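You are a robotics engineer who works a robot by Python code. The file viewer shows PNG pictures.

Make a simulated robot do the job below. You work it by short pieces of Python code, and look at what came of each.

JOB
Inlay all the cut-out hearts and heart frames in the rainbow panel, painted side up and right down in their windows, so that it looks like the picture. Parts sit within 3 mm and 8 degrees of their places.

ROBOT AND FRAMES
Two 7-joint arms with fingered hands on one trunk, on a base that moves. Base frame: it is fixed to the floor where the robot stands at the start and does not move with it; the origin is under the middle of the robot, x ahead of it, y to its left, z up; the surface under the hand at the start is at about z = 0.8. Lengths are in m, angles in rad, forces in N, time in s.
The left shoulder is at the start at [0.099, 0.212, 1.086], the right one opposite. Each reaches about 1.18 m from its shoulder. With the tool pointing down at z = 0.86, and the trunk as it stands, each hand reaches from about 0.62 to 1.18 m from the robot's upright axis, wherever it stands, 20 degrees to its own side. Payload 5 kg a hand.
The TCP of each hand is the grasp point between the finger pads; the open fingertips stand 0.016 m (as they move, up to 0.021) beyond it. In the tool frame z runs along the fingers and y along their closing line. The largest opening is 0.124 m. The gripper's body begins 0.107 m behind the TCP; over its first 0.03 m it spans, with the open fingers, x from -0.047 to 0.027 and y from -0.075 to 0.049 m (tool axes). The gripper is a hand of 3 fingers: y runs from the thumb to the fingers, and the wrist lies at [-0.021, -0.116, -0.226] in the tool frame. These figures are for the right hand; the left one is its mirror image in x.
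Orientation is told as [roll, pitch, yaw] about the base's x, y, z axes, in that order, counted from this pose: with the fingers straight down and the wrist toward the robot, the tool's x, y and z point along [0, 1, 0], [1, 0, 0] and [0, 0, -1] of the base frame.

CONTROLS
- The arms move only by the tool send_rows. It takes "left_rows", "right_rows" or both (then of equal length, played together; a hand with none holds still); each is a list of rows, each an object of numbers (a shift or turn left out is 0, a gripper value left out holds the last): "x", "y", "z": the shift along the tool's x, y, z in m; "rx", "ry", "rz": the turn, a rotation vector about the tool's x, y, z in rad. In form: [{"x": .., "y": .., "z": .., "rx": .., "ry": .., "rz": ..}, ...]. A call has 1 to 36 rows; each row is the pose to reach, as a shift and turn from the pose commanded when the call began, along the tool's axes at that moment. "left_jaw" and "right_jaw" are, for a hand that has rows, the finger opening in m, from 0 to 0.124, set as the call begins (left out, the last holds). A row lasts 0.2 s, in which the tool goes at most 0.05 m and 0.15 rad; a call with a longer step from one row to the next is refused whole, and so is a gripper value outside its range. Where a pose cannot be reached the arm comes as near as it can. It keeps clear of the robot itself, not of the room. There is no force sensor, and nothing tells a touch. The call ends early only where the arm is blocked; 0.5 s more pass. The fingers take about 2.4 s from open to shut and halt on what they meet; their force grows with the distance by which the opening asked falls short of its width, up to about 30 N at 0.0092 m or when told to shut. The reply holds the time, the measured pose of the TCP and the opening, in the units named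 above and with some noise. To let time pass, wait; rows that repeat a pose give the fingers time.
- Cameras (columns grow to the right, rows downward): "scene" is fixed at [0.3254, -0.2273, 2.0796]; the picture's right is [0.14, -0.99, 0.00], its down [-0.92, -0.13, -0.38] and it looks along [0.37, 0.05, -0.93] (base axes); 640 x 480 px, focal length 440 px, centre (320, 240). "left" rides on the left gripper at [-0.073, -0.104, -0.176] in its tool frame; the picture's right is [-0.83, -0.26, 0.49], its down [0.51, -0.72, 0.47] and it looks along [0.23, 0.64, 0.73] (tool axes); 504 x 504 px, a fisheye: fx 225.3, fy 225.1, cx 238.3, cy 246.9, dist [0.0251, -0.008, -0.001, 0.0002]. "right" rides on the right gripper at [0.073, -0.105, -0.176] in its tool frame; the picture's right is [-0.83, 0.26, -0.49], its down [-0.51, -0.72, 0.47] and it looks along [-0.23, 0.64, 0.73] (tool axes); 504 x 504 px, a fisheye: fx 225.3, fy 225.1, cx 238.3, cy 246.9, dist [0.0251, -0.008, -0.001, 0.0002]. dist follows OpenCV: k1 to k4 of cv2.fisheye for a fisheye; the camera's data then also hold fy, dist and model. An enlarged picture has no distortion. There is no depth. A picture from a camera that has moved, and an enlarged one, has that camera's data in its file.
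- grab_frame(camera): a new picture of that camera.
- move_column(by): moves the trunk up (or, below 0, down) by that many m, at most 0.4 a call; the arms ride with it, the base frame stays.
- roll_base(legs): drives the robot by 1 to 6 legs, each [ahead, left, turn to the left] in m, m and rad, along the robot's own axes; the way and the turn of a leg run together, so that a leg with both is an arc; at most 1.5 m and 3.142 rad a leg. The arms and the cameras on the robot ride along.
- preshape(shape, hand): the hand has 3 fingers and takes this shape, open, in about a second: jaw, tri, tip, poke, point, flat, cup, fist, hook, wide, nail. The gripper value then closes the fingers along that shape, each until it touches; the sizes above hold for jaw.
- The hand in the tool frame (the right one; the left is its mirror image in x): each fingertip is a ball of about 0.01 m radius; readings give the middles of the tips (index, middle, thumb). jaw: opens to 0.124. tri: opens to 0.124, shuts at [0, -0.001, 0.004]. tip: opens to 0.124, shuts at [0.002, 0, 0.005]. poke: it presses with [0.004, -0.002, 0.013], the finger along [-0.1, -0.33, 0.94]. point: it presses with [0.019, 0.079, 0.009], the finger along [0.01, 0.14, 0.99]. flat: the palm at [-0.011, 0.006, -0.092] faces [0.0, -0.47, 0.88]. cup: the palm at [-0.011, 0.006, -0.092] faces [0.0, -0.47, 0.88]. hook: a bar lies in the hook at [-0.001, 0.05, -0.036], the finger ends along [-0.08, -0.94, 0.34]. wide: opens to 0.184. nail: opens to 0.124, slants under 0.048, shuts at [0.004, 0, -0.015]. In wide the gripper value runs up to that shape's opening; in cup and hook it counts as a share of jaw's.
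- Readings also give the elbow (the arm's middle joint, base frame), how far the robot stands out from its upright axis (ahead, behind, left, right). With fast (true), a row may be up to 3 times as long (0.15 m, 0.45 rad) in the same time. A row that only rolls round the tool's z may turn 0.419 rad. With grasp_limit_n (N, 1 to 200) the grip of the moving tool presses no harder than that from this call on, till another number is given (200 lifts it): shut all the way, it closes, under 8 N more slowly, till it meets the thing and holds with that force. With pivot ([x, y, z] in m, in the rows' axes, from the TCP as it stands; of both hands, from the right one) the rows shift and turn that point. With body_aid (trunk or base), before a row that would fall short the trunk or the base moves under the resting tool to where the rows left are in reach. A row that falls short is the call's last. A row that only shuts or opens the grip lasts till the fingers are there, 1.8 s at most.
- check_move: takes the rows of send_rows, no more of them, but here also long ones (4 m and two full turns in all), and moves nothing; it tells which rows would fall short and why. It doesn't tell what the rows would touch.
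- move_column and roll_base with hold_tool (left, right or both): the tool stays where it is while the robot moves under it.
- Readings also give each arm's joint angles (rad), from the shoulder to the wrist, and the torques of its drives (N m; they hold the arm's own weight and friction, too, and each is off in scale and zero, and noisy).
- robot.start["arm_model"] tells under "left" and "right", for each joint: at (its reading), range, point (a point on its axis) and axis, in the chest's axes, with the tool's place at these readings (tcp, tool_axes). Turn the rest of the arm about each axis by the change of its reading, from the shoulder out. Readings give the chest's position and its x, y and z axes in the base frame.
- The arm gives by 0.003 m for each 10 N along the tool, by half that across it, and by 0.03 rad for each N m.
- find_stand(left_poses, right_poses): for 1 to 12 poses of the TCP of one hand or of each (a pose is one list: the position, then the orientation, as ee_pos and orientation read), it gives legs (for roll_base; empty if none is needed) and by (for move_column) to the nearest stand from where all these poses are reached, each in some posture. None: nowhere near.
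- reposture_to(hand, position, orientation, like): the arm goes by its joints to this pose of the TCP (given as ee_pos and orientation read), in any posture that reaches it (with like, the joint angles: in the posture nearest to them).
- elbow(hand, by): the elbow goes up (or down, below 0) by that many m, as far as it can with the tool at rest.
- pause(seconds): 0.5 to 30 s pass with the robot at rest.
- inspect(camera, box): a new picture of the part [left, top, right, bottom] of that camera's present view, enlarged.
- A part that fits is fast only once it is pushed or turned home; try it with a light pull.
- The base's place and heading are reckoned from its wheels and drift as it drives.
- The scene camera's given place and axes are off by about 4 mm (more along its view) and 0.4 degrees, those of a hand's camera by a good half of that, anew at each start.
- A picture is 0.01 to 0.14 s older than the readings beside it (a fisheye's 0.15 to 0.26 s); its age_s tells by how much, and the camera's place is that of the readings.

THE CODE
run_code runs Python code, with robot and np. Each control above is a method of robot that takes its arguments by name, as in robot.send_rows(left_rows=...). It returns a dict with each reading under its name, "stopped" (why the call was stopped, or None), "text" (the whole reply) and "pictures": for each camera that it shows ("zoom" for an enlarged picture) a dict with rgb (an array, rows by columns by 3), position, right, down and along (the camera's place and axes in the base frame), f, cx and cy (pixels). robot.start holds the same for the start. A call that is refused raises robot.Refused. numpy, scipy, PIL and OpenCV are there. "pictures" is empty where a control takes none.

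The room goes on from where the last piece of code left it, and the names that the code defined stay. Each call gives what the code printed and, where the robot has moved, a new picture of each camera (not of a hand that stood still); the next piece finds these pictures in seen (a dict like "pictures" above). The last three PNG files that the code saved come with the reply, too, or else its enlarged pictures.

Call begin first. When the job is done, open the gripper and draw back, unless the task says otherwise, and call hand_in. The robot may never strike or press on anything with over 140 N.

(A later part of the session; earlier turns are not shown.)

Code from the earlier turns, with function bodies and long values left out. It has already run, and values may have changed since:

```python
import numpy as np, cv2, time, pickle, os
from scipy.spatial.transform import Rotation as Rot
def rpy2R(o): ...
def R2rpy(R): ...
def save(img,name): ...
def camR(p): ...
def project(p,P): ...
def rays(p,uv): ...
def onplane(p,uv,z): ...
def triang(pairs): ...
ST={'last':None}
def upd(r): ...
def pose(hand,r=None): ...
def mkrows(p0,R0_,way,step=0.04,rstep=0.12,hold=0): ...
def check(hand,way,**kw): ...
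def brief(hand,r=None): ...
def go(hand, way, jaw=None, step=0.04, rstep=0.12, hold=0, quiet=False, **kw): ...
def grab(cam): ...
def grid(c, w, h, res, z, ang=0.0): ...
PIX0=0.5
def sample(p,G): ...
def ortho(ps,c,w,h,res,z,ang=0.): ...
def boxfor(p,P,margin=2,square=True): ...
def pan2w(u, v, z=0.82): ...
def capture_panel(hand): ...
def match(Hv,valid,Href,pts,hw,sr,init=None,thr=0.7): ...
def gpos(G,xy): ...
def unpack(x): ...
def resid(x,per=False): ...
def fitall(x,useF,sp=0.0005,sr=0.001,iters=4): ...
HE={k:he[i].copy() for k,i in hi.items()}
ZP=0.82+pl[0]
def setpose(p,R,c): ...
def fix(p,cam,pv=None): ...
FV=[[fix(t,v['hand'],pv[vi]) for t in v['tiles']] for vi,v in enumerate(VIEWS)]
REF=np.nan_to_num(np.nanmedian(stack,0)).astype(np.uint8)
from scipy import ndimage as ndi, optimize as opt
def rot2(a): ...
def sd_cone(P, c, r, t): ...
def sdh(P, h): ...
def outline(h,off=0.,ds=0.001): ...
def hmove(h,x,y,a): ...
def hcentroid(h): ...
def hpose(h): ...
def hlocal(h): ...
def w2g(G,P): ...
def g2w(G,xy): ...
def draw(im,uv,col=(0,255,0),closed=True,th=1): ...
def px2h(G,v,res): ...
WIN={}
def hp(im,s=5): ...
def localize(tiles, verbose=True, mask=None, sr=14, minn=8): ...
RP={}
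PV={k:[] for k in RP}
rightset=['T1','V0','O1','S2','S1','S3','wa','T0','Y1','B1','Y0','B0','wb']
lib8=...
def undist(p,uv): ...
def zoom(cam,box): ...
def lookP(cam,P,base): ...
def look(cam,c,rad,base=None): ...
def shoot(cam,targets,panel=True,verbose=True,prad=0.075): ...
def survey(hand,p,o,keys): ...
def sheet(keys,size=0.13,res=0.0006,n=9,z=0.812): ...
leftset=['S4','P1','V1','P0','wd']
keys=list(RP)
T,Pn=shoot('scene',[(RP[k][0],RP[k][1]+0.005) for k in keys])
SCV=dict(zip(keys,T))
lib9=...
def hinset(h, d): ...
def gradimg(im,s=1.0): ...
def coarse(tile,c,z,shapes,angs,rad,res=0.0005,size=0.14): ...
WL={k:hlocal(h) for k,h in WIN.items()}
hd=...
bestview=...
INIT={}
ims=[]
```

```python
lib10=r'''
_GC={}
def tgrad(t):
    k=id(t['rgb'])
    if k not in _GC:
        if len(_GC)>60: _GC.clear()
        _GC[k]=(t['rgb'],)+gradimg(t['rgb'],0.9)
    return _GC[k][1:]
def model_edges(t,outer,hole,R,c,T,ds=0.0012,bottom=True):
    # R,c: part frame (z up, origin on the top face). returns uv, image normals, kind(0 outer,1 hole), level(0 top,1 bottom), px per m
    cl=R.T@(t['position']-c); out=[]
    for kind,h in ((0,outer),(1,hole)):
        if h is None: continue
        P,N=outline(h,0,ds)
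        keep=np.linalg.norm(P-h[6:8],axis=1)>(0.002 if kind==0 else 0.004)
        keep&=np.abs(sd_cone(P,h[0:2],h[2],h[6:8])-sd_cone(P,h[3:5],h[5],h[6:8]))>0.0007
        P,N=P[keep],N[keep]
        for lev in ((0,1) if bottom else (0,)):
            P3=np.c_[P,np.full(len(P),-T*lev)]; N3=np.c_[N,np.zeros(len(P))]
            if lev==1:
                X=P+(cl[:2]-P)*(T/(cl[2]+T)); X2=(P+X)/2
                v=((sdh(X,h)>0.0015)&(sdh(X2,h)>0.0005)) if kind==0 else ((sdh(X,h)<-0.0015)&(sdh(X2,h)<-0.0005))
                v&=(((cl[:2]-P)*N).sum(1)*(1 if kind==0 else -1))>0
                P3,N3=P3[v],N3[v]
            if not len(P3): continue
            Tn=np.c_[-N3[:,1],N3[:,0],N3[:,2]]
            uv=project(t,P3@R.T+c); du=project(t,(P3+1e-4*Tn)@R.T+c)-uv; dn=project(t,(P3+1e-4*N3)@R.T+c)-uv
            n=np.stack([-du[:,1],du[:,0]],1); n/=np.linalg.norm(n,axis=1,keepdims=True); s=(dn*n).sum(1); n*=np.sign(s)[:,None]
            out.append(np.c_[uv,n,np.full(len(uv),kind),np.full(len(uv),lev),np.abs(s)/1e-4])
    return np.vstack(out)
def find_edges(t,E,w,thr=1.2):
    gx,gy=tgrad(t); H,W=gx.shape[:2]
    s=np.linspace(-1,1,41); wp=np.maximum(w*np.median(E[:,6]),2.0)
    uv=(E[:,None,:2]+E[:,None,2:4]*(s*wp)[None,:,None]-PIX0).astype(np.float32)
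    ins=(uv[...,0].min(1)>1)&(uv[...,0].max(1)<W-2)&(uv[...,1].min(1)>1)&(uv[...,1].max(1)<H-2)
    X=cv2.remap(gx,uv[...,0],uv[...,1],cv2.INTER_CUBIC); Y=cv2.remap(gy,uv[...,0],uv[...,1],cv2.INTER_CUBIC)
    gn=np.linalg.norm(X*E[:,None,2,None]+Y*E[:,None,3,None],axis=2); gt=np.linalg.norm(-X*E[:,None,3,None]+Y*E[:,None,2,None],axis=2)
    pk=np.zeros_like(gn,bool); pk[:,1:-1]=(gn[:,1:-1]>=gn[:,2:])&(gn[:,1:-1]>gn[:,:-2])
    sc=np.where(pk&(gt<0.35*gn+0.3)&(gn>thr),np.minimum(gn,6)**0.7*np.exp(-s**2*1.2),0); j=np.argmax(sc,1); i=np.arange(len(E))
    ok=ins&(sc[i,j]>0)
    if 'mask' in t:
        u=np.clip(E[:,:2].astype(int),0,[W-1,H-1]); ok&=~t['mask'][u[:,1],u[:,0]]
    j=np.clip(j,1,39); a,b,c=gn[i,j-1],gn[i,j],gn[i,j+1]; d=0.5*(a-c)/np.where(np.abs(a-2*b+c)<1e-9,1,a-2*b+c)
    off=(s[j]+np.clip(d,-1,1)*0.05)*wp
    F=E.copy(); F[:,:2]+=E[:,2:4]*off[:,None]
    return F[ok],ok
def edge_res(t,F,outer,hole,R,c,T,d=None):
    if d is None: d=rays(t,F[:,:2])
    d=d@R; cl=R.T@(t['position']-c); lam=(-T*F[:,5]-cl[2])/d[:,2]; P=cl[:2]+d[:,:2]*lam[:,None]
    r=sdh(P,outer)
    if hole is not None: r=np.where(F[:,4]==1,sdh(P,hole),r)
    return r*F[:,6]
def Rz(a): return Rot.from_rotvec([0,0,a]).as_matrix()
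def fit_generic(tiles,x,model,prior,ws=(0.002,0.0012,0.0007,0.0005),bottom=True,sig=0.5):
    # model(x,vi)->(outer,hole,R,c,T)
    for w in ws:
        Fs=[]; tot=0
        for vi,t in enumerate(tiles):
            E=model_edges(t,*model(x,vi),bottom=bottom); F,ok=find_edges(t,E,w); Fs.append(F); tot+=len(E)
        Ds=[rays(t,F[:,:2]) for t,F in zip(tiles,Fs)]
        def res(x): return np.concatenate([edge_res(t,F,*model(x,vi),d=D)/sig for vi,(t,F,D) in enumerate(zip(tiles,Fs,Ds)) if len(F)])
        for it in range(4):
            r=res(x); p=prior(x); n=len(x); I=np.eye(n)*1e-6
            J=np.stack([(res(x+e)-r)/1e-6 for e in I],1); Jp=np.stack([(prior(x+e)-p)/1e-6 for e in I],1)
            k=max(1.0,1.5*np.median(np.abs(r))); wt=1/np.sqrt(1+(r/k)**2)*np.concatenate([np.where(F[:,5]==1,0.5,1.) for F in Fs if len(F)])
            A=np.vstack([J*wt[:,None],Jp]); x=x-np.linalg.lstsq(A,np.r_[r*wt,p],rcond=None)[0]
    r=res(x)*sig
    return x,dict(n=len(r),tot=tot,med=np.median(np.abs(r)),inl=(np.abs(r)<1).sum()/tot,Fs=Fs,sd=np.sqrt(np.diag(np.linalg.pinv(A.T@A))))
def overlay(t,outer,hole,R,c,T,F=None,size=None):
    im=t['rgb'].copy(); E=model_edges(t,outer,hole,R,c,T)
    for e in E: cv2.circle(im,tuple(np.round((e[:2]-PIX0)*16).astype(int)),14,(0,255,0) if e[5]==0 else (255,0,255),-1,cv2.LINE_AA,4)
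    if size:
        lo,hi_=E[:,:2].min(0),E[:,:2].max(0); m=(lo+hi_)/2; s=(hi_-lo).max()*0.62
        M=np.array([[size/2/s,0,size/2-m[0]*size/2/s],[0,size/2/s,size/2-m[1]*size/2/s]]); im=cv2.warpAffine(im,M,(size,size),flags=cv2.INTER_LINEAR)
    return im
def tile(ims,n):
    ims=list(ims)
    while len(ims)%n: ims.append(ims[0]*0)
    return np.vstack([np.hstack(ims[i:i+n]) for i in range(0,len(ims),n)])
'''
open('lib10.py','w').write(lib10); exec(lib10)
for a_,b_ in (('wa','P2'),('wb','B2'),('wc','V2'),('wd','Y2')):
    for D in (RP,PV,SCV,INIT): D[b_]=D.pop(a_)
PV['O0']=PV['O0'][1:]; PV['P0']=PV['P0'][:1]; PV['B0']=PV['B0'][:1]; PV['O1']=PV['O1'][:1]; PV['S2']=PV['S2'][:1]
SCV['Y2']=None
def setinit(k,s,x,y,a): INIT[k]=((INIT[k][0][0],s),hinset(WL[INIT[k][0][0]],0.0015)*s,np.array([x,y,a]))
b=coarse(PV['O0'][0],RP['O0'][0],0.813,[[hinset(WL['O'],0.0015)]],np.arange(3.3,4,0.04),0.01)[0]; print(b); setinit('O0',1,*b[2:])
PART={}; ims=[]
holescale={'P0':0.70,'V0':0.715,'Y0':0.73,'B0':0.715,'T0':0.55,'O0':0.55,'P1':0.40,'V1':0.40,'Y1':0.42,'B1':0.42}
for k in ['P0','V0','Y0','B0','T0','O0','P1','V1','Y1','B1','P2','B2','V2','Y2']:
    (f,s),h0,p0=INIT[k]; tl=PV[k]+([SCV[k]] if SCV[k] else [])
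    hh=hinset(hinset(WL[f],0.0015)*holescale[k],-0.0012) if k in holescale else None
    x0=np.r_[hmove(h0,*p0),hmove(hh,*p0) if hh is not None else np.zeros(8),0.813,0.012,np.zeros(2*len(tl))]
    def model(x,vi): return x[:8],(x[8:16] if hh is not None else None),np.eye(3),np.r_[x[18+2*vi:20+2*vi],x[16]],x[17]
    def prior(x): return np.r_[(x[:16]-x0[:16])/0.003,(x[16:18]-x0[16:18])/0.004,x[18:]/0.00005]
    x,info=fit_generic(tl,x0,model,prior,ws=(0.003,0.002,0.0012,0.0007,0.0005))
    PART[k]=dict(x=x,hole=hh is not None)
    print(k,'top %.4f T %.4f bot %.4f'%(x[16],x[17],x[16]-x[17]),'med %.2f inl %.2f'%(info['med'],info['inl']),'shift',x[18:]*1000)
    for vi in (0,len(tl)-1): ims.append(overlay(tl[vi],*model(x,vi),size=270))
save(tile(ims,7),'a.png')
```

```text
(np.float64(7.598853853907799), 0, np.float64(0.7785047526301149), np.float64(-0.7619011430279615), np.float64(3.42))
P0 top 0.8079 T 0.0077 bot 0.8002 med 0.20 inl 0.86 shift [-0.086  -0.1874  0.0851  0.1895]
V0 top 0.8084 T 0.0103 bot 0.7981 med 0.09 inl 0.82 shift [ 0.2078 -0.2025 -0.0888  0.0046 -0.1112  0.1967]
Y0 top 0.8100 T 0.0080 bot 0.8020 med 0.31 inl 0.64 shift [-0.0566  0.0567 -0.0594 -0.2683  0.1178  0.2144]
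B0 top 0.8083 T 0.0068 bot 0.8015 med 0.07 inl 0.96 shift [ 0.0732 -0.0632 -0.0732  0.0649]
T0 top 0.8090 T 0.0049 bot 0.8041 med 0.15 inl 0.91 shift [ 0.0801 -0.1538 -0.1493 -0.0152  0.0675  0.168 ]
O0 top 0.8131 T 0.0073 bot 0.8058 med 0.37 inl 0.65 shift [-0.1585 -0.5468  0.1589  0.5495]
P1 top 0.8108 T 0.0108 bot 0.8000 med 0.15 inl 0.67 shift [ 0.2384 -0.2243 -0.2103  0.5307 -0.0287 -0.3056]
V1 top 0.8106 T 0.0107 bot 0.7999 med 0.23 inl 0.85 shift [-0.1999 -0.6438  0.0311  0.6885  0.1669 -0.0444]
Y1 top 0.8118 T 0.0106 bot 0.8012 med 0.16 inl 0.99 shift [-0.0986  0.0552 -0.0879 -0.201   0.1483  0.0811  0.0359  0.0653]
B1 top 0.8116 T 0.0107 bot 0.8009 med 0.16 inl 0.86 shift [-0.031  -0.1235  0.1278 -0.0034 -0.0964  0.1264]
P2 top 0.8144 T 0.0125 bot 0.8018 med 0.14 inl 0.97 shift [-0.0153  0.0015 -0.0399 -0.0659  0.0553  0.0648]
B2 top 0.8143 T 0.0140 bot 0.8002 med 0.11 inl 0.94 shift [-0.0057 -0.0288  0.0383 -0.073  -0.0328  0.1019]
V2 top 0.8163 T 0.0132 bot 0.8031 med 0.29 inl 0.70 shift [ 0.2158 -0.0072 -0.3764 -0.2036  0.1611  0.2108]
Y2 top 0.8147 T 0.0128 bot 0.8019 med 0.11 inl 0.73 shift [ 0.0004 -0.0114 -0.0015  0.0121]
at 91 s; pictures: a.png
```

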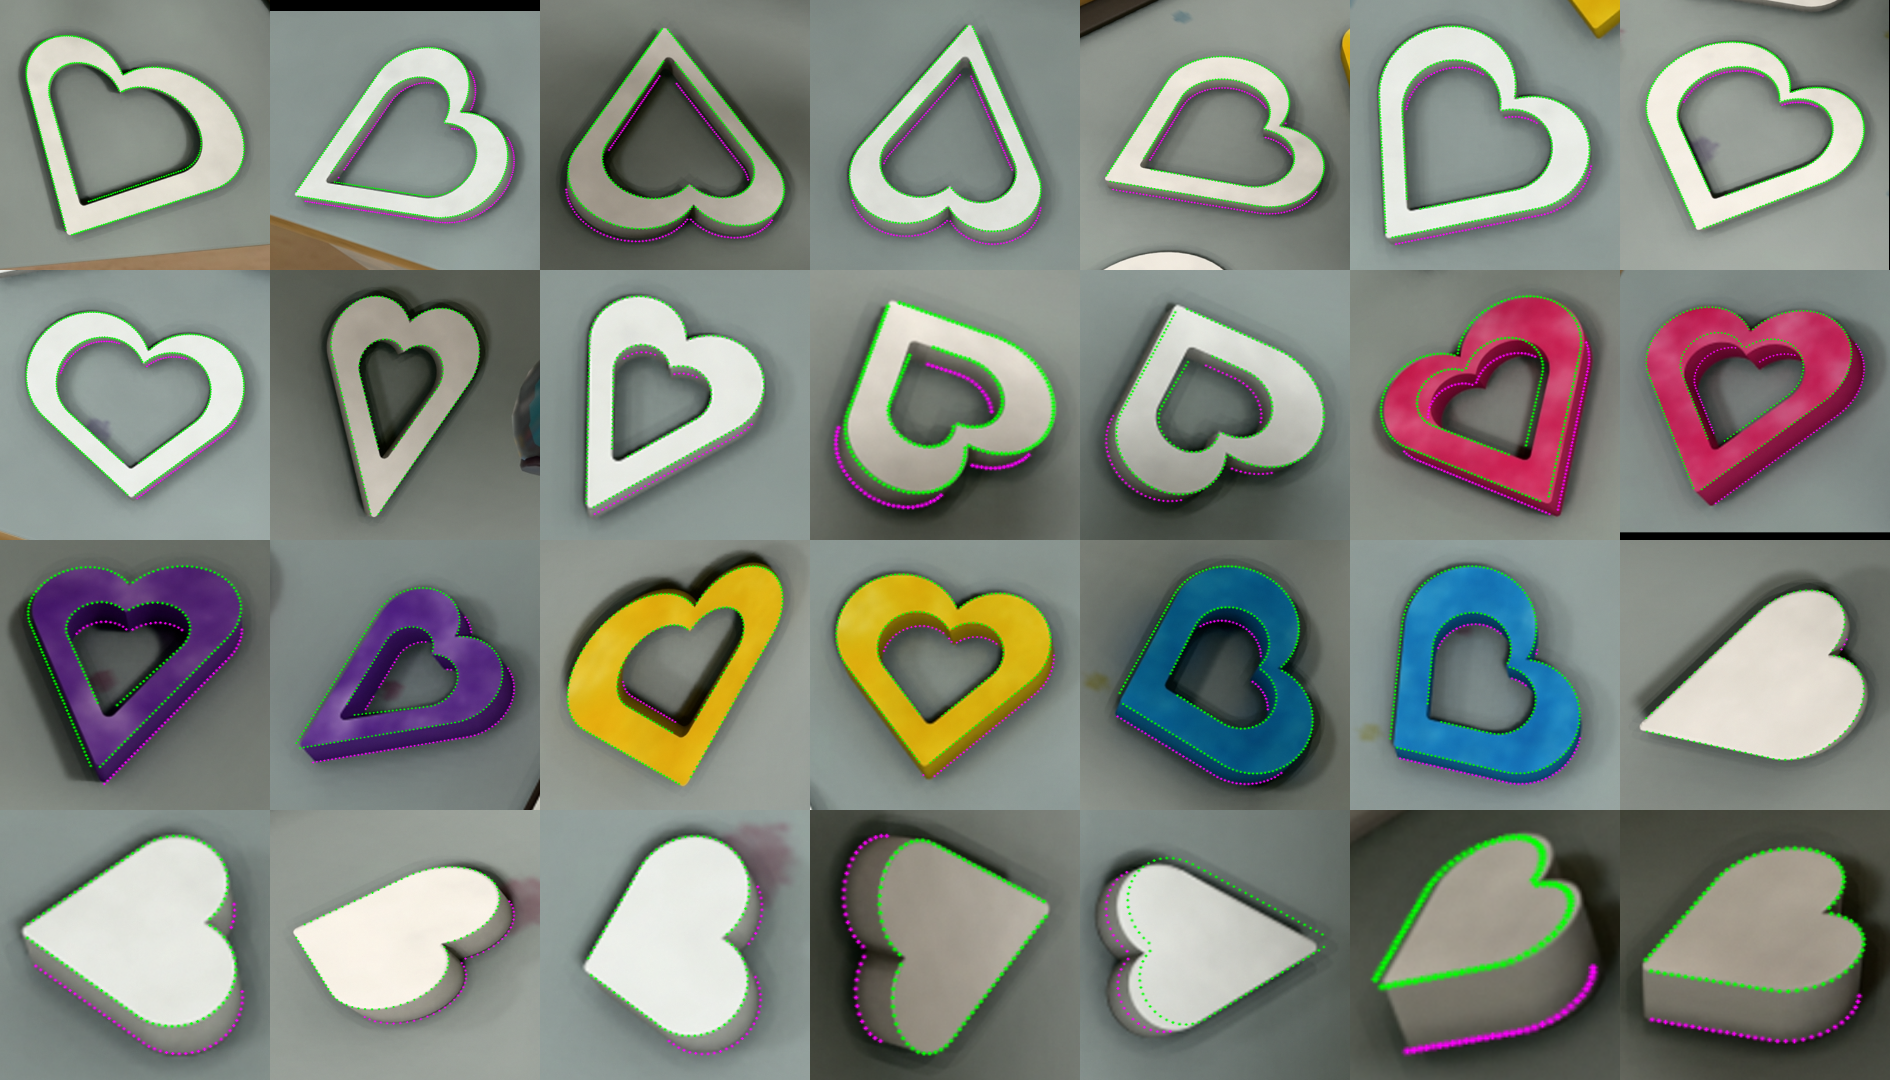

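```python
def align(h,hw):
    # rigid move + offset of h that best matches hw
    P,_=outline(h,0,0.001); P=P[np.linalg.norm(P-h[6:8],axis=1)>0.004]
    p=hpose(h); q=hpose(hw); Pl=(P-p[:2])@rot2(p[2])
    so=opt.least_squares(lambda x:(sdh(Pl@rot2(x[2]).T+x[:2],hw)+x[3])/1e-4,np.r_[q,0.001],x_scale=[1e-3,1e-3,1e-2,1e-3],loss='soft_l1')
    return so.x,np.abs(so.fun).mean()*0.1
for k,v in PART.items():
    x=v['x']; p=hpose(x[:8]); tolocal=lambda h:hmove(hmove(h,-p[0],-p[1],0),0,0,-p[2])
    print(k,'outer',np.round(tolocal(x[:8])*1000,1),'hole',np.round(tolocal(x[8:16])*1000,1) if v['hole'] else '')
for f in 'PVYBTO':
    s,e=align(PART[f+'0']['x'][:8],WIN[f]); print(f,'window gap %.2f err %.2f'%(s[3]*1000,e),end=' | ')
    if f in 'PVYB':
        s,e=align(PART[f+'1']['x'][:8],PART[f+'0']['x'][8:16]); print('gap1 %.2f err %.2f'%(s[3]*1000,e),end=' | ')
        s,e=align(PART[f+'2']['x'][:8],PART[f+'1']['x'][8:16]); print('gap2 %.2f err %.2f'%(s[3]*1000,e),end=' | ')
    print()
# window depth
for f in ('Y','O','P'):
    ds=[]
    for vi in (0,3,7,8,11,15):
        c=np.r_[hpose(WIN[f])[:2],ZP]
        t=min(FV[vi],key=lambda t:np.linalg.norm(project(t,c)-252))
        best=[]
        P,N=outline(WIN[f],0,0.001); v=(((t['position'][:2]-P)*N).sum(1)/np.linalg.norm(t['position'][:2]-P,axis=1))<-0.7
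        dd=np.arange(0.001,0.008,0.0001); gx,gy=tgrad(t); gm=np.sqrt((gx**2+gy**2).sum(2))
        for d in dd:
            uv=(project(t,np.c_[P[v],np.full(v.sum(),ZP-d)])-0.5).astype(np.float32); best.append(cv2.remap(gm,uv[None,:,0],uv[None,:,1],cv2.INTER_LINEAR).mean())
        ds.append(dd[5+np.argmax(best[5:])])
    print(f,np.array(ds)*1000)
```

```text
P0 outer [ 11.8  25.5  25.9  13.1 -21.4  29.2 -63.2   2.1] hole [  6.3  17.7  18.5   7.8 -15.2  20.3 -46.1   1.9]
V0 outer [ 16.9  19.6  19.4  13.5 -16.1  22.8 -60.9   1.7] hole [  9.5  14.1  14.1   7.1 -10.8  16.4 -45.9   1.7]
Y0 outer [  8.9  18.5  25.9   8.5 -22.8  22.6 -50.   -2.2] hole [  4.8  13.   18.6   4.6 -15.9  16.2 -37.1  -1.4]
B0 outer [ 10.5  21.3  29.5   2.5 -25.8  26.8 -49.9  -2.2] hole [  6.5  15.2  21.1   0.9 -17.8  19.1 -36.4  -1.3]
T0 outer [ 11.3  12.7  13.3   8.3 -11.   15.  -39.9   0.8] hole [  3.8   7.5   7.7   2.2  -5.3   8.5 -24.8   1.1]
O0 outer [  1.   12.2  18.    8.3 -15.3  15.2 -30.1  -1.6] hole [ -0.5   5.8  10.2   3.7  -8.8   8.4 -17.1  -0.5]
P1 outer [  8.3  17.9  18.1   9.2 -14.9  20.5 -44.3   1.5] hole [  6.2  12.5  10.9   4.3  -7.2  13.  -27.3   1.3]
V1 outer [ 11.2  13.3  14.4  10.1 -11.7  16.  -43.3   0.8] hole [  4.8   7.7   8.3   3.6  -6.5   9.7 -25.5   1.1]
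Y1 outer [  6.2  12.9  18.2   6.  -16.   15.9 -35.1  -1.5] hole [  2.2   7.4  10.9   2.   -9.1   9.6 -22.3  -0.8]
B1 outer [  6.7  14.6  21.1   2.6 -18.3  18.7 -35.3  -1.8] hole [  3.4   8.6  12.3   0.7 -10.3  11.2 -21.1  -1.4]
P2 outer [  4.7  10.2  10.4   5.3  -8.6  11.7 -25.4   0.8] hole 
B2 outer [  4.2   8.5  11.8   1.1 -10.4  10.7 -20.   -0.9] hole 
V2 outer [  6.7   7.8   7.8   5.4  -6.4   9.1 -24.3   0.7] hole 
Y2 outer [  3.8   7.5  10.4   3.2  -8.9   9.3 -20.3  -0.7] hole 
P window gap 0.51 err 0.03 | gap1 0.14 err 0.15 | gap2 0.94 err 0.47 | 
V window gap 0.45 err 0.01 | gap1 0.06 err 0.15 | gap2 0.40 err 0.16 | 
Y window gap 0.57 err 0.04 | gap1 0.38 err 0.00 | gap2 0.40 err 0.08 | 
B window gap 0.47 err 0.01 | gap1 0.27 err 0.22 | gap2 0.46 err 0.02 | 
T window gap 0.48 err 0.01 | 
O window gap 0.75 err 0.12 | 
Y [3.9 3.8 3.9 3.9 3.8 3.9]
O [3.9 3.9 3.9 3.8 3.8 3.9]
P [3.9 3.9 3.9 3.8 3.9 3.9]
at 91 s; pictures: none, as the robot has not moved
```

```python
Rr=rpy2R([0,-0.45,1.1]); pr=np.array([0.66,-0.20,1.12])-Rr@np.array([0.073,-0.105,-0.176]); print(pr)
wl=[([0.80,0.50,1.08],rpy2R([0,0,0])),([0.72,0.17,1.10],rpy2R([0,0,-0.16]))]
wr=[([0.68,-0.35,1.05],rpy2R([0,0,0.2])),(pr,Rr)]
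print(check('left',wl)['text']); print(check('right',wr)['text'])
```

```text
[ 0.8027 -0.0806  1.0072]
every row is in reach
left fingertips at the last pose, as now bent (base frame): [[0.788, 0.149, 1.094], [0.792, 0.173, 1.094], [0.648, 0.18, 1.096]]
right hand would fall short: row 16, 17, 18, 19 (row 16: joint 7 at its end (1 is at the shoulder); short by 0.009 m and 0.035 rad; another posture of the arm reaches the last pose; with body_aid the robot looks for a place from which the rows are in reach)
right fingertips at the last pose, as now bent (base frame): [[0.826, -0.02, 1.035], [0.848, -0.031, 1.034], [0.775, -0.14, 0.974]]
at 91 s; pictures: scene
```

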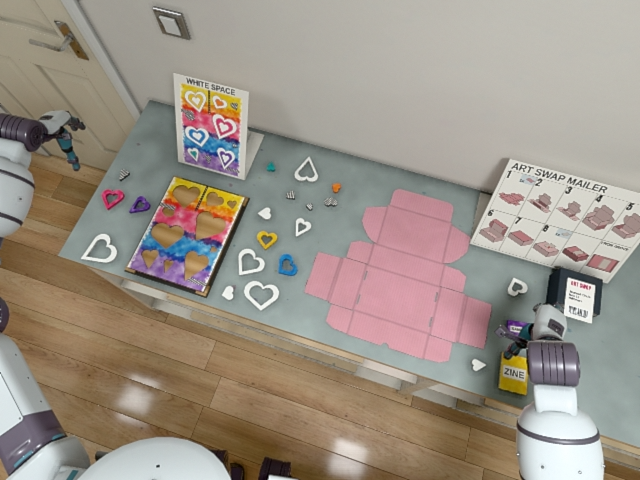

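```python
Rr=rpy2R([0,-0.45,0.8]); pr=np.array([0.62,-0.16,1.12])-Rr@np.array([0.073,-0.105,-0.176]); print(pr)
wl=[([0.80,0.50,1.08],rpy2R([0,0,0])),([0.76,0.16,1.10],rpy2R([0,0,-0.41]))]
wr=[([0.68,-0.35,1.05],rpy2R([0,0,0.2])),(pr,Rr)]
t=check('right',wr)['text']; print(t)
assert t.startswith('every')
go('left',wl); go('right',wr)
def handshot(tag):
    upd(robot.pause(seconds=0.5)); r=ST['last']; print(tag,r['left_grip_width'],r['left_fingertips'])
    b=fix(grab('right'),'right'); p,R=pose('left')
    t=lookP('right',p+np.array([[0,y,z] for y in (-0.06,0.06) for z in (-0.07,0.03)])@R.T,b); t=fix(t,'right')
    # view in the left tool's y-z plane
    y,z=np.meshgrid(np.arange(-0.07,0.07,0.00025),np.arange(-0.07,0.03,0.00025)); Gh=p+np.stack([0*y,y,z],-1)@R.T
    im=sample(t,Gh)[0].copy(); im=(255*(im/255.)**0.6).astype(np.uint8)
    for zz in (0,0.01,0.02): im[int((zz+0.07)/0.00025),::4]=(255,0,0)
    im[::4,280]=(255,0,0)
    for f in r['left_fingertips']:
        q=onl=(np.array(f[1:])+0.07)/0.00025; cv2.circle(im,tuple(int(v) for v in q),40,(0,255,0),1)
    cv2.putText(im,tag,(5,20),0,0.7,(255,255,0),2); return im
ims=[]
def setjaw(hand,w,n=3,**kw):
    return upd(robot.send_rows(**{hand+'_rows':[{}]*n,hand+'_jaw':float(w)},**kw))
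for w in (0.09,0.04): setjaw('left',w,6); ims.append(handshot('jaw %.3f'%w))
upd(robot.preshape(shape='nail',hand='left'))
for w in (0.09,0.06,0.045,0.03,0.015): setjaw('left',w,6); ims.append(handshot('nail %.3f'%w))
upd(robot.preshape(shape='tip',hand='left'))
for w in (0.06,0.03): setjaw('left',w,9); ims.append(handshot('tip %.3f'%w))
save(tile(ims,3),'a.png')
```

```text
[ 0.7916 -0.0881  1.0072]
every row is in reach
right fingertips at the last pose, as now bent (base frame): [[0.832, -0.037, 1.035], [0.851, -0.054, 1.034], [0.748, -0.136, 0.974]]
left t 95.1 pos [0.7597, 0.1578, 1.099] ori [0.002, 0.0, -0.413] grip 0.1238 q [2.541, 0.897, -1.494, 1.852, 1.52, -1.293, 0.592] stopped None
   err mm [-0.3 -2.2 -1. ] rad [ 0.0018 -0.0008 -0.003 ]
right t 99.2 pos [0.7915, -0.0874, 1.0072] ori [-0.002, -0.451, 0.802] grip 0.1238 q [2.316, 0.988, -1.566, 1.958, -1.761, 0.572, -2.819] stopped None
   err mm [-0.0741  0.7193  0.0073] rad [-0.0005 -0.002   0.0011]
jaw 0.090 0.0919 [[-0.0085, 0.0545, 0.0046], [0.0148, 0.0542, 0.0051], [0.0001, -0.0548, 0.0039]]
jaw 0.040 0.0403 [[-0.0092, 0.0293, 0.0046], [0.0147, 0.0307, 0.0053], [-0.0003, -0.0308, 0.0041]]
nail 0.090 0.0919 [[0.0006, 0.0559, 0.005], [0.0131, -0.0039, -0.0565], [-0.0001, -0.0563, 0.0044]]
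nail 0.060 0.06 [[-0.0016, 0.0392, -0.0053], [0.0131, -0.0039, -0.0565], [-0.0008, -0.0413, -0.0061]]
nail 0.045 0.0454 [[-0.0027, 0.0316, -0.0149], [0.0126, -0.0045, -0.057], [-0.0028, -0.0341, -0.0165]]
nail 0.030 0.0295 [[-0.004, 0.0248, -0.0137], [0.0134, -0.004, -0.0562], [-0.0031, -0.0266, -0.0168]]
nail 0.015 0.0165 [[-0.0054, 0.0179, -0.0142], [0.0134, -0.0041, -0.0572], [-0.003, -0.0191, -0.0161]]
tip 0.060 0.0602 [[-0.0002, 0.0399, 0.0051], [0.0134, -0.0041, -0.0572], [0.0001, -0.0402, 0.0027]]
tip 0.030 0.03 [[-0.0012, 0.0241, 0.005], [0.0134, -0.0041, -0.0572], [-0.0006, -0.0259, 0.0032]]
at 127 s; pictures: scene, right, left, a.png
```

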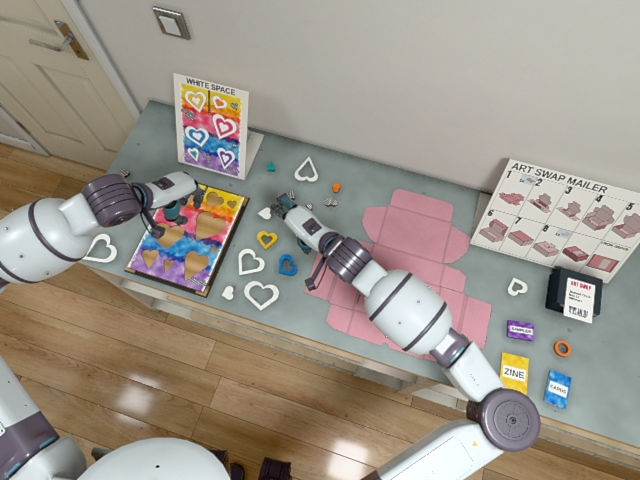

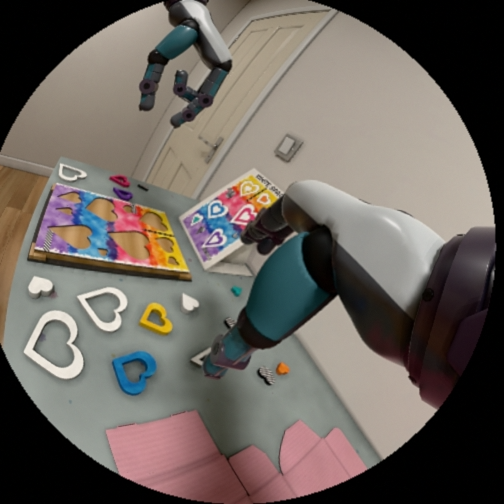

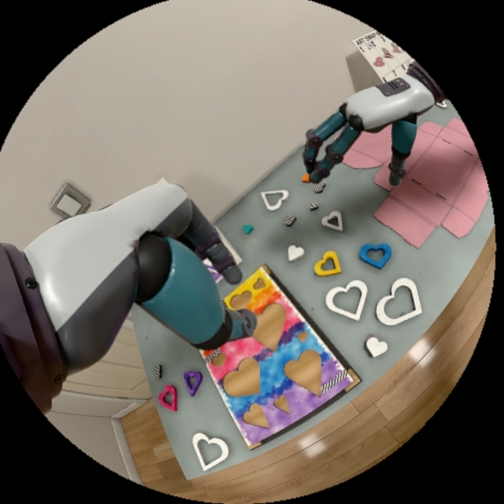

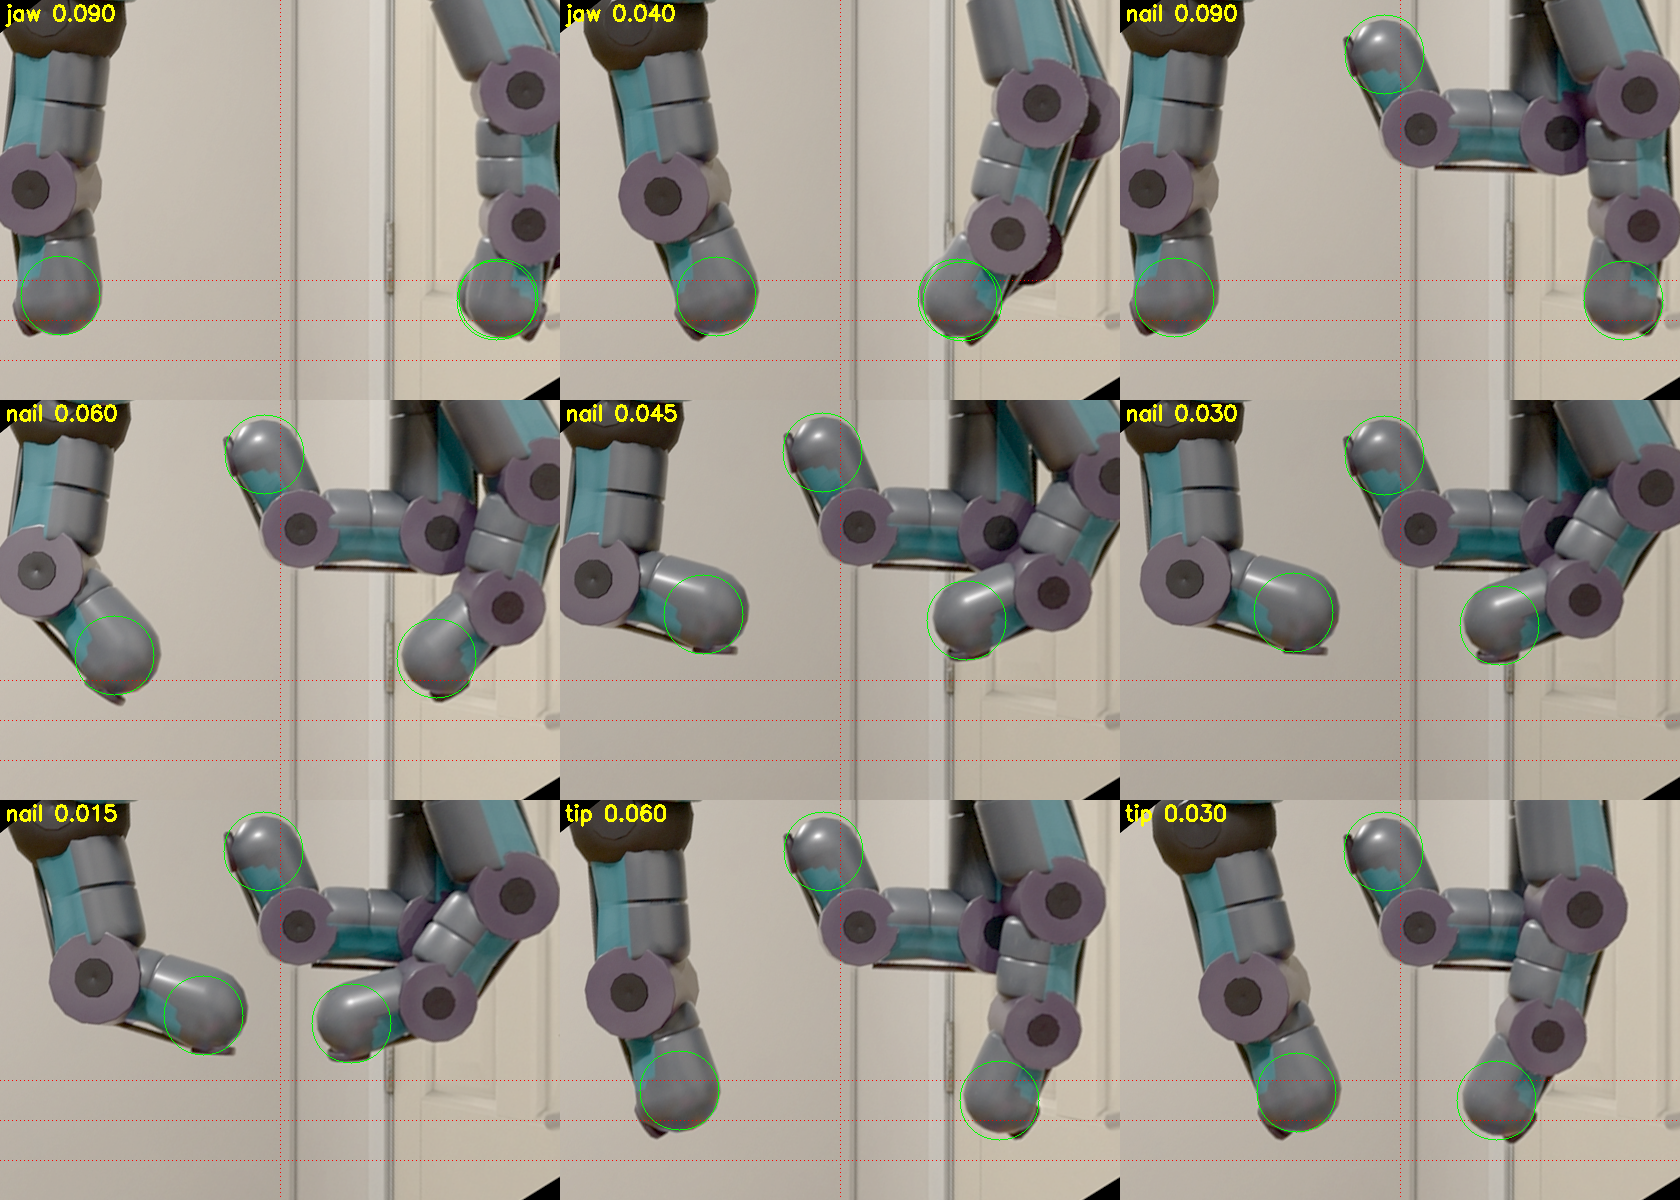

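```python
GAP=0.0005; ZT=0.8005
def fam_shapes(f,cen,scales,gap=GAP):
    base=hmove(hinset(WL[f],gap),-cen[0],-cen[1],0); out=[]
    for i,s in enumerate(scales):
        out.append((base*s, hinset(base*scales[i+1],-gap) if i+1<len(scales) else None))
    return out
FAM={}; ims=[]
p0s={k:hpose(v['x'][:8]) for k,v in PART.items()}
p0s.update({'T1':np.array([1.0865,0.044,3.22]),'O1':np.array([1.0395,-0.1815,-1.55])})
top0={k:v['x'][16] for k,v in PART.items()}; top0.update(T1=0.812,O1=0.812)
for f in 'YBPVTO':
    n=3 if f in 'YBPV' else 2; keys=[f+str(i) for i in range(n)]
    sc0_=[0.7,0.4] if n==3 else [0.54]
    cen0={'Y':[-0.0048,0],'B':[-0.003,0],'P':[-0.006,0],'V':[-0.008,0.0005],'T':[-0.005,0.0008],'O':[-0.003,-0.001]}[f]
    tl=[];own=[];sh=[]
    for i,k in enumerate(keys):
        for t in PV[k]+([SCV[k]] if SCV[k] else []):
            p=p0s[k]; s=([1]+sc0_)[i]; q=p[:2]+rot2(p[2])@np.array(cen0)*s
            shp=fam_shapes(f,cen0,[1]+sc0_)[i]; z=ZT+[0.008,0.011,0.014][i]
            b=coarse(t,np.r_[q,z],z,[[h for h in shp if h is not None]],[p[2]] if k not in('T1','O1') else p[2]+np.arange(-0.15,0.16,0.03),0.003 if k not in ('O0','V2') else 0.005,res=0.0003)[0]
            tl.append(t); own.append(i); sh+= [b[2],b[3],b[4]]
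    x0=np.r_[cen0,(sc0_+[0])[:2],[0.008,0.011,0.014],GAP,sh]
    def model(x,vi):
        i=own[vi]; o,h=fam_shapes(f,x[:2],[1]+list(x[2:2+n-1]),x[7])[i]; p=x[8+3*vi:11+3*vi]
        return o,h,Rz(p[2]),np.r_[p[:2],ZT+x[4+i]],x[4+i]
    def prior(x): return np.r_[(x[:2]-x0[:2])/0.003,(x[2:4]-x0[2:4])/0.02,(x[4:7]-x0[4:7])/0.001,(x[7]-GAP)/0.0002,(x[8:]-x0[8:])/np.tile([0.003,0.003,0.1],len(tl))]
    x,info=fit_generic(tl,x0,model,prior,ws=(0.002,0.0012,0.0007,0.0005))
    print(f,'cen',x[:2]*1000,'scales',x[2:4],'T',x[4:7]*1000,'gap',x[7]*1000,'med %.2f inl %.2f'%(info['med'],info['inl']))
    FAM[f]=dict(x=x,own=own,n=n)
    for i in range(n):
        vs=[vi for vi in range(len(tl)) if own[vi]==i]
        print('   ',keys[i],[np.round(x[8+3*vi:11+3*vi],4) for vi in vs])
        for vi in (vs[0],vs[-1]): ims.append(overlay(tl[vi],*model(x,vi),size=240))
save(tile(ims,8),'a.png')
```

```text
Y cen [-4.637   0.2021] scales [0.7004 0.4022] T [ 7.6696 10.7368 14.4543] gap 0.4476764797716429 med 0.17 inl 0.94
    Y0 [array([ 0.7411,  0.0502, -0.5091]), array([ 0.7411,  0.0499, -0.5094]), array([ 0.7411,  0.0501, -0.5094])]
    Y1 [array([0.824 , 0.0103, 0.0189]), array([0.8245, 0.0102, 0.0202]), array([0.8246, 0.0101, 0.0205]), array([0.8245, 0.0104, 0.0201])]
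    Y2 [array([ 1.2137,  0.3909, -1.639 ]), array([ 1.2149,  0.3923, -1.6426])]
B cen [-2.8572  1.0843] scales [0.6994 0.4003] T [ 7.6682 10.8162 13.9535] gap 0.46860147751834713 med 0.10 inl 0.96
    B0 [array([ 0.6484, -0.0059,  0.1356]), array([ 0.6483, -0.0057,  0.1346])]
    B1 [array([ 0.7504, -0.0663, -0.755 ]), array([ 0.7505, -0.0663, -0.7558]), array([ 0.7503, -0.066 , -0.7555])]
    B2 [array([ 0.6394,  0.0902, -1.1455]), array([ 0.6395,  0.0903, -1.1457]), array([ 0.6393,  0.0904, -1.1453])]
P cen [-6.7099 -0.6987] scales [0.6986 0.4002] T [ 6.9088 10.6972 14.3384] gap 0.4706248029374471 med 0.15 inl 0.94
    P0 [array([ 0.7147,  0.5178, -0.9171]), array([ 0.715 ,  0.5185, -0.9171])]
    P1 [array([ 0.8951,  0.5366, -0.0011]), array([ 0.8958,  0.5381, -0.0017]), array([ 0.8958,  0.537 , -0.0013])]
    P2 [array([ 0.912 ,  0.0324, -1.4045]), array([ 0.9116,  0.0322, -1.4028]), array([ 0.9119,  0.0324, -1.4041])]
V cen [-7.63    1.4149] scales [0.699  0.4007] T [ 7.8109 10.6533 13.8404] gap 0.462404345124176 med 0.13 inl 0.96
    V0 [array([ 1.0958, -0.0776, -3.1046]), array([ 1.0955, -0.0774, -3.1046]), array([ 1.0954, -0.0772, -3.1044])]
    V1 [array([ 0.8836,  0.4421, -0.7046]), array([ 0.8842,  0.4434, -0.7044]), array([ 0.8841,  0.4423, -0.7052])]
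    V2 [array([ 0.5366, -0.6503,  1.7356]), array([ 0.536 , -0.6496,  1.7356]), array([ 0.5356, -0.6473,  1.7366])]
T cen [-4.9071  1.42  ] scales [0.5404 0.    ] T [ 7.8271 10.5556 14.    ] gap 0.45719080137796597 med 0.16 inl 0.96
    T0 [array([ 0.8817, -0.09  , -0.339 ]), array([ 0.882 , -0.0897, -0.3391]), array([ 0.882 , -0.0894, -0.3387])]
    T1 [array([1.091 , 0.0447, 3.2394]), array([1.0905, 0.0445, 3.2377]), array([1.0907, 0.0448, 3.2399])]
O cen [-2.0859 -1.2778] scales [0.5399 0.    ] T [ 7.6345 10.8716 14.    ] gap 0.46949208493259476 med 0.14 inl 0.74
    O0 [array([ 0.783 , -0.7622, -2.8505]), array([ 0.7821, -0.76  , -2.8503])]
    O1 [array([ 1.0399, -0.1775, -1.6747]), array([ 1.0394, -0.1826, -1.7664])]
at 127 s; pictures: a.png
```

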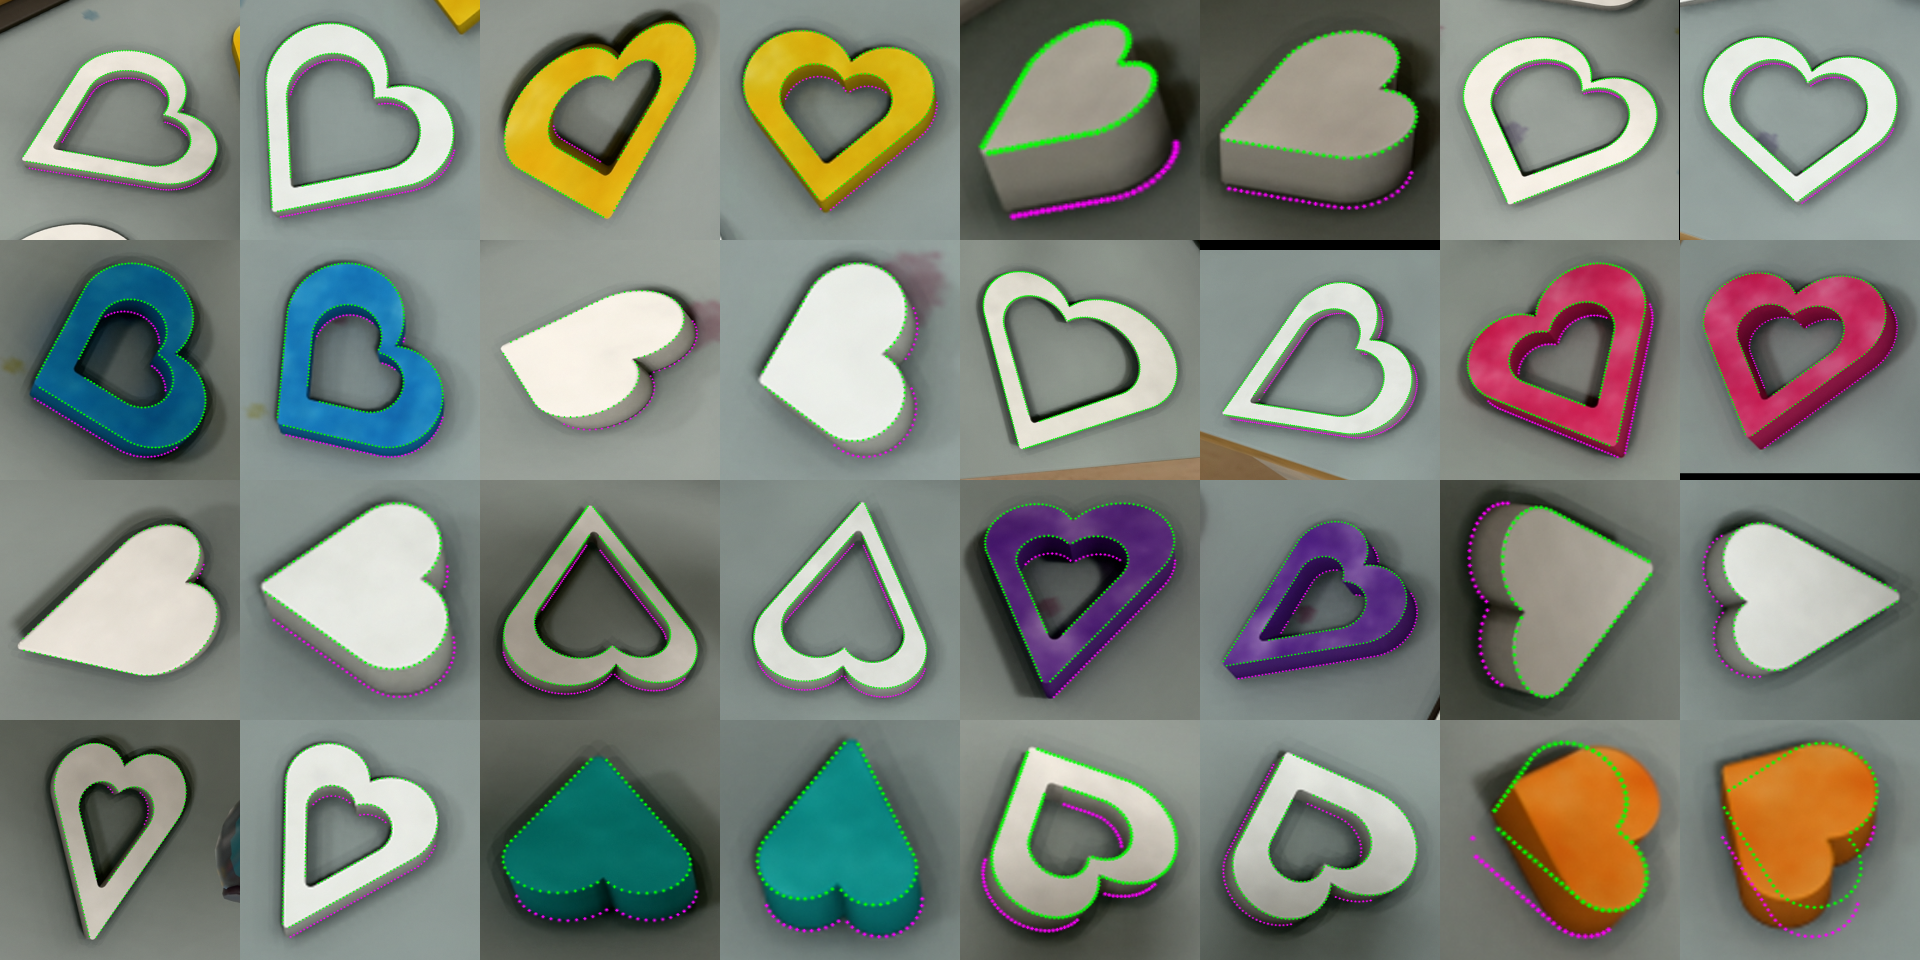

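```python
ZT=0.8003
MOD={}; POSE={}; TGT={}
for f,v in FAM.items():
    x=v['x']; n=v['n']; cen=x[:2]; shp=fam_shapes(f,cen,[1,0.7,0.4] if n==3 else [1,0.54],0.00047)
    wp=hpose(WIN[f])
    for i in range(n):
        k=f+str(i); MOD[k]=dict(outer=shp[i][0],hole=shp[i][1],T=[0.0079,0.0109,0.0139][i])
        vs=[vi for vi,o in enumerate(v['own']) if o==i]; POSE[k]=x[8+3*vs[-1]:11+3*vs[-1]].copy()
        TGT[k]=np.r_[wp[:2]+rot2(wp[2])@cen,wp[2]]
for k in ('S1','S2','S3','S4'):
    MOD[k]=dict(outer=hinset(WL[k],0.00047),hole=None,T=0.0109); TGT[k]=hpose(WIN[k])
ims=[]
for k in ('S1','S2','S3','S4','O1'):
    for t in (PV[k][0 if k!='S4' else 1],SCV[k]):
        im=ortho([t],RP[k][0],0.06,0.06,0.00016,0.8112); 
        for j in range(0,375,50): im[j,::5]=(255,0,0); im[::5,j]=(255,0,0)
        ims.append(im)
save(tile(ims[0::2]+ims[1::2],5),'a.png')
```

```text
at 127 s; pictures: a.png
```

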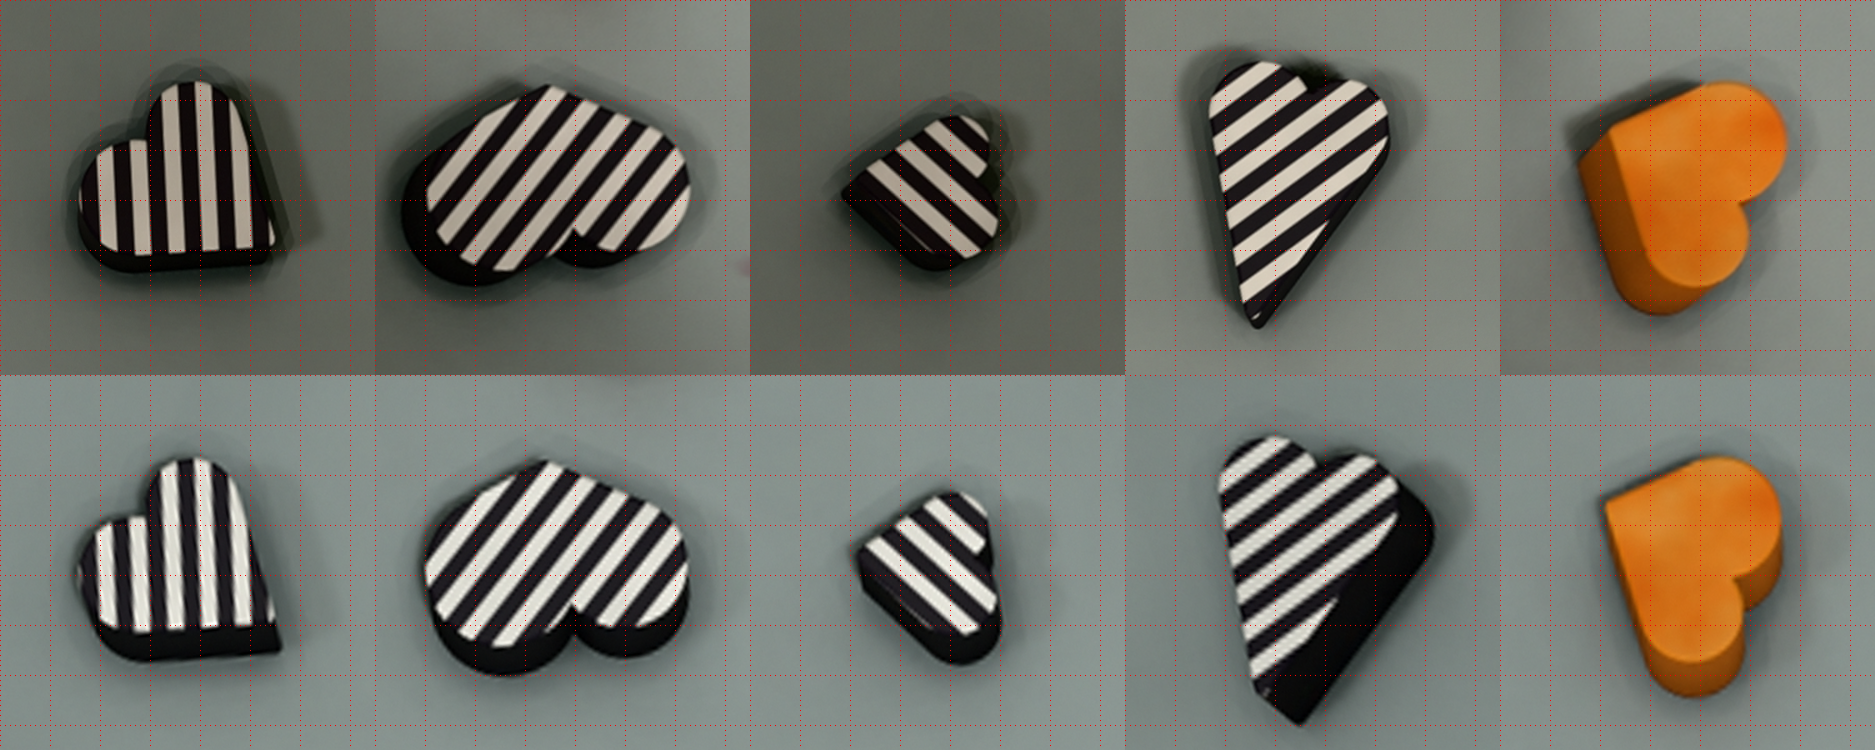

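```python
def notch(h):
    P,_=outline(h,0,0.0005); d=np.abs(sd_cone(P,h[0:2],h[2],h[6:8])-sd_cone(P,h[3:5],h[5],h[6:8]))+(np.linalg.norm(P-h[6:8],axis=1)<0.005)
    return P[np.argmin(d)]
clk={'S1':((277,250),(146,141)),'S2':((175,84),(200,230)),'S3':((103,172),(234,177)),'S4':((135,325),(191,95)),'O1':((103,128),(233,205))}
ims=[]
for k,(tp,nt) in clk.items():
    Gk=grid(RP[k][0],0.06,0.06,0.00016,0.8112); tp=g2w(Gk,tp); nt=g2w(Gk,nt); h=MOD[k]['outer']; n0=notch(h)
    a=np.arctan2(*(nt-tp)[::-1])-np.arctan2(*(n0-h[6:8])[::-1]); c=nt-rot2(a)@n0
    tl=PV[k]+[SCV[k]]
    x0=np.r_[0.011,0.,np.tile([c[0],c[1],a],len(tl))]
    def model(x,vi):
        p=x[2+3*vi:5+3*vi]; return hinset(h,x[1]),None,Rz(p[2]),np.r_[p[:2],ZT+x[0]],x[0]
    def prior(x): return (x-x0)/np.r_[0.002,0.0003,np.tile([0.002,0.002,0.1],len(tl))]
    x,info=fit_generic(tl,x0,model,prior,ws=(0.0015,0.001,0.0007,0.0005))
    print(k,x[:2]*1000,x[2:].reshape(-1,3).round(4).tolist(),'med %.2f inl %.2f'%(info['med'],info['inl']))
    POSE[k]=x[-3:].copy()
    ims+=[overlay(tl[vi],*model(x,vi),size=300) for vi in (0,len(tl)-1)]
save(tile(ims[0::2]+ims[1::2],5),'a.png')
wrap=lambda a:(a+np.pi)%(2*np.pi)-np.pi
for k in sorted(MOD): print(k,POSE[k],TGT[k],'turn %.2f'%wrap(TGT[k][2]-POSE[k][2]))
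pickle.dump(dict(MOD=MOD,POSE=POSE,TGT=TGT,WIN=WIN,HE=HE,REF=REF,ZP=ZP),open('state.pkl','wb'))
```

```text
S1 [ 9.5139 -0.0003] [[0.9923, -0.0386, 0.9338], [0.9925, -0.0385, 0.9347], [0.9922, -0.0381, 0.9322]] med 0.20 inl 0.72
S2 [9.3186 0.0004] [[0.9859, -0.1717, -2.9684], [0.9861, -0.1706, -2.9711]] med 0.31 inl 0.76
S3 [10.8312  0.1722] [[0.9602, -0.1061, -1.6162], [0.9608, -0.108, -1.6188], [0.9605, -0.1063, -1.7285]] med 0.40 inl 0.57
S4 [ 9.5386 -0.0197] [[0.9901, 0.5272, -0.2747], [0.9898, 0.5271, -0.2513], [0.9913, 0.5271, -0.2502]] med 0.35 inl 0.51
O1 [10.7445 -0.0068] [[1.0411, -0.1814, -2.1041], [1.0411, -0.1805, -2.1036]] med 0.18 inl 0.97
B0 [ 0.6483 -0.0057  0.1346] [0.7926 0.3205 0.1642] turn 0.03
B1 [ 0.7503 -0.066  -0.7555] [0.7926 0.3205 0.1642] turn 0.92
B2 [ 0.6393  0.0904 -1.1453] [0.7926 0.3205 0.1642] turn 1.31
O0 [ 0.7821 -0.76   -2.8503] [ 0.9327  0.2018 -0.6631] turn 2.19
O1 [ 1.0411 -0.1805 -2.1036] [ 0.9327  0.2018 -0.6631] turn 1.44
P0 [ 0.715   0.5185 -0.9171] [ 0.8372  0.1999 -0.4411] turn 0.48
P1 [ 0.8958  0.537  -0.0013] [ 0.8372  0.1999 -0.4411] turn -0.44
P2 [ 0.9119  0.0324 -1.4041] [ 0.8372  0.1999 -0.4411] turn 0.96
S1 [ 0.9922 -0.0381  0.9322] [0.9272 0.1414 0.2784] turn -0.65
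S2 [ 0.9861 -0.1706 -2.9711] [ 0.8702  0.3363 -0.2906] turn 2.68
S3 [ 0.9605 -0.1063 -1.7285] [ 0.766   0.1636 -0.7039] turn 1.02
S4 [ 0.9913  0.5271 -0.2502] [ 0.6978  0.2895 -0.0938] turn 0.16
T0 [ 0.882  -0.0894 -0.3387] [0.7098 0.3513 0.2077] turn 0.55
T1 [1.0907 0.0448 3.2399] [0.7098 0.3513 0.2077] turn -3.03
V0 [ 1.0954 -0.0772 -3.1044] [ 0.7054  0.2129 -0.249 ] turn 2.86
V1 [ 0.8841  0.4423 -0.7052] [ 0.7054  0.2129 -0.249 ] turn 0.46
V2 [ 0.5356 -0.6473  1.7366] [ 0.7054  0.2129 -0.249 ] turn -1.99
Y0 [ 0.7411  0.0501 -0.5094] [0.9342 0.2962 0.0836] turn 0.59
Y1 [0.8245 0.0104 0.0201] [0.9342 0.2962 0.0836] turn 0.06
Y2 [ 1.2149  0.3923 -1.6426] [0.9342 0.2962 0.0836] turn 1.73
at 127 s; pictures: a.png
```

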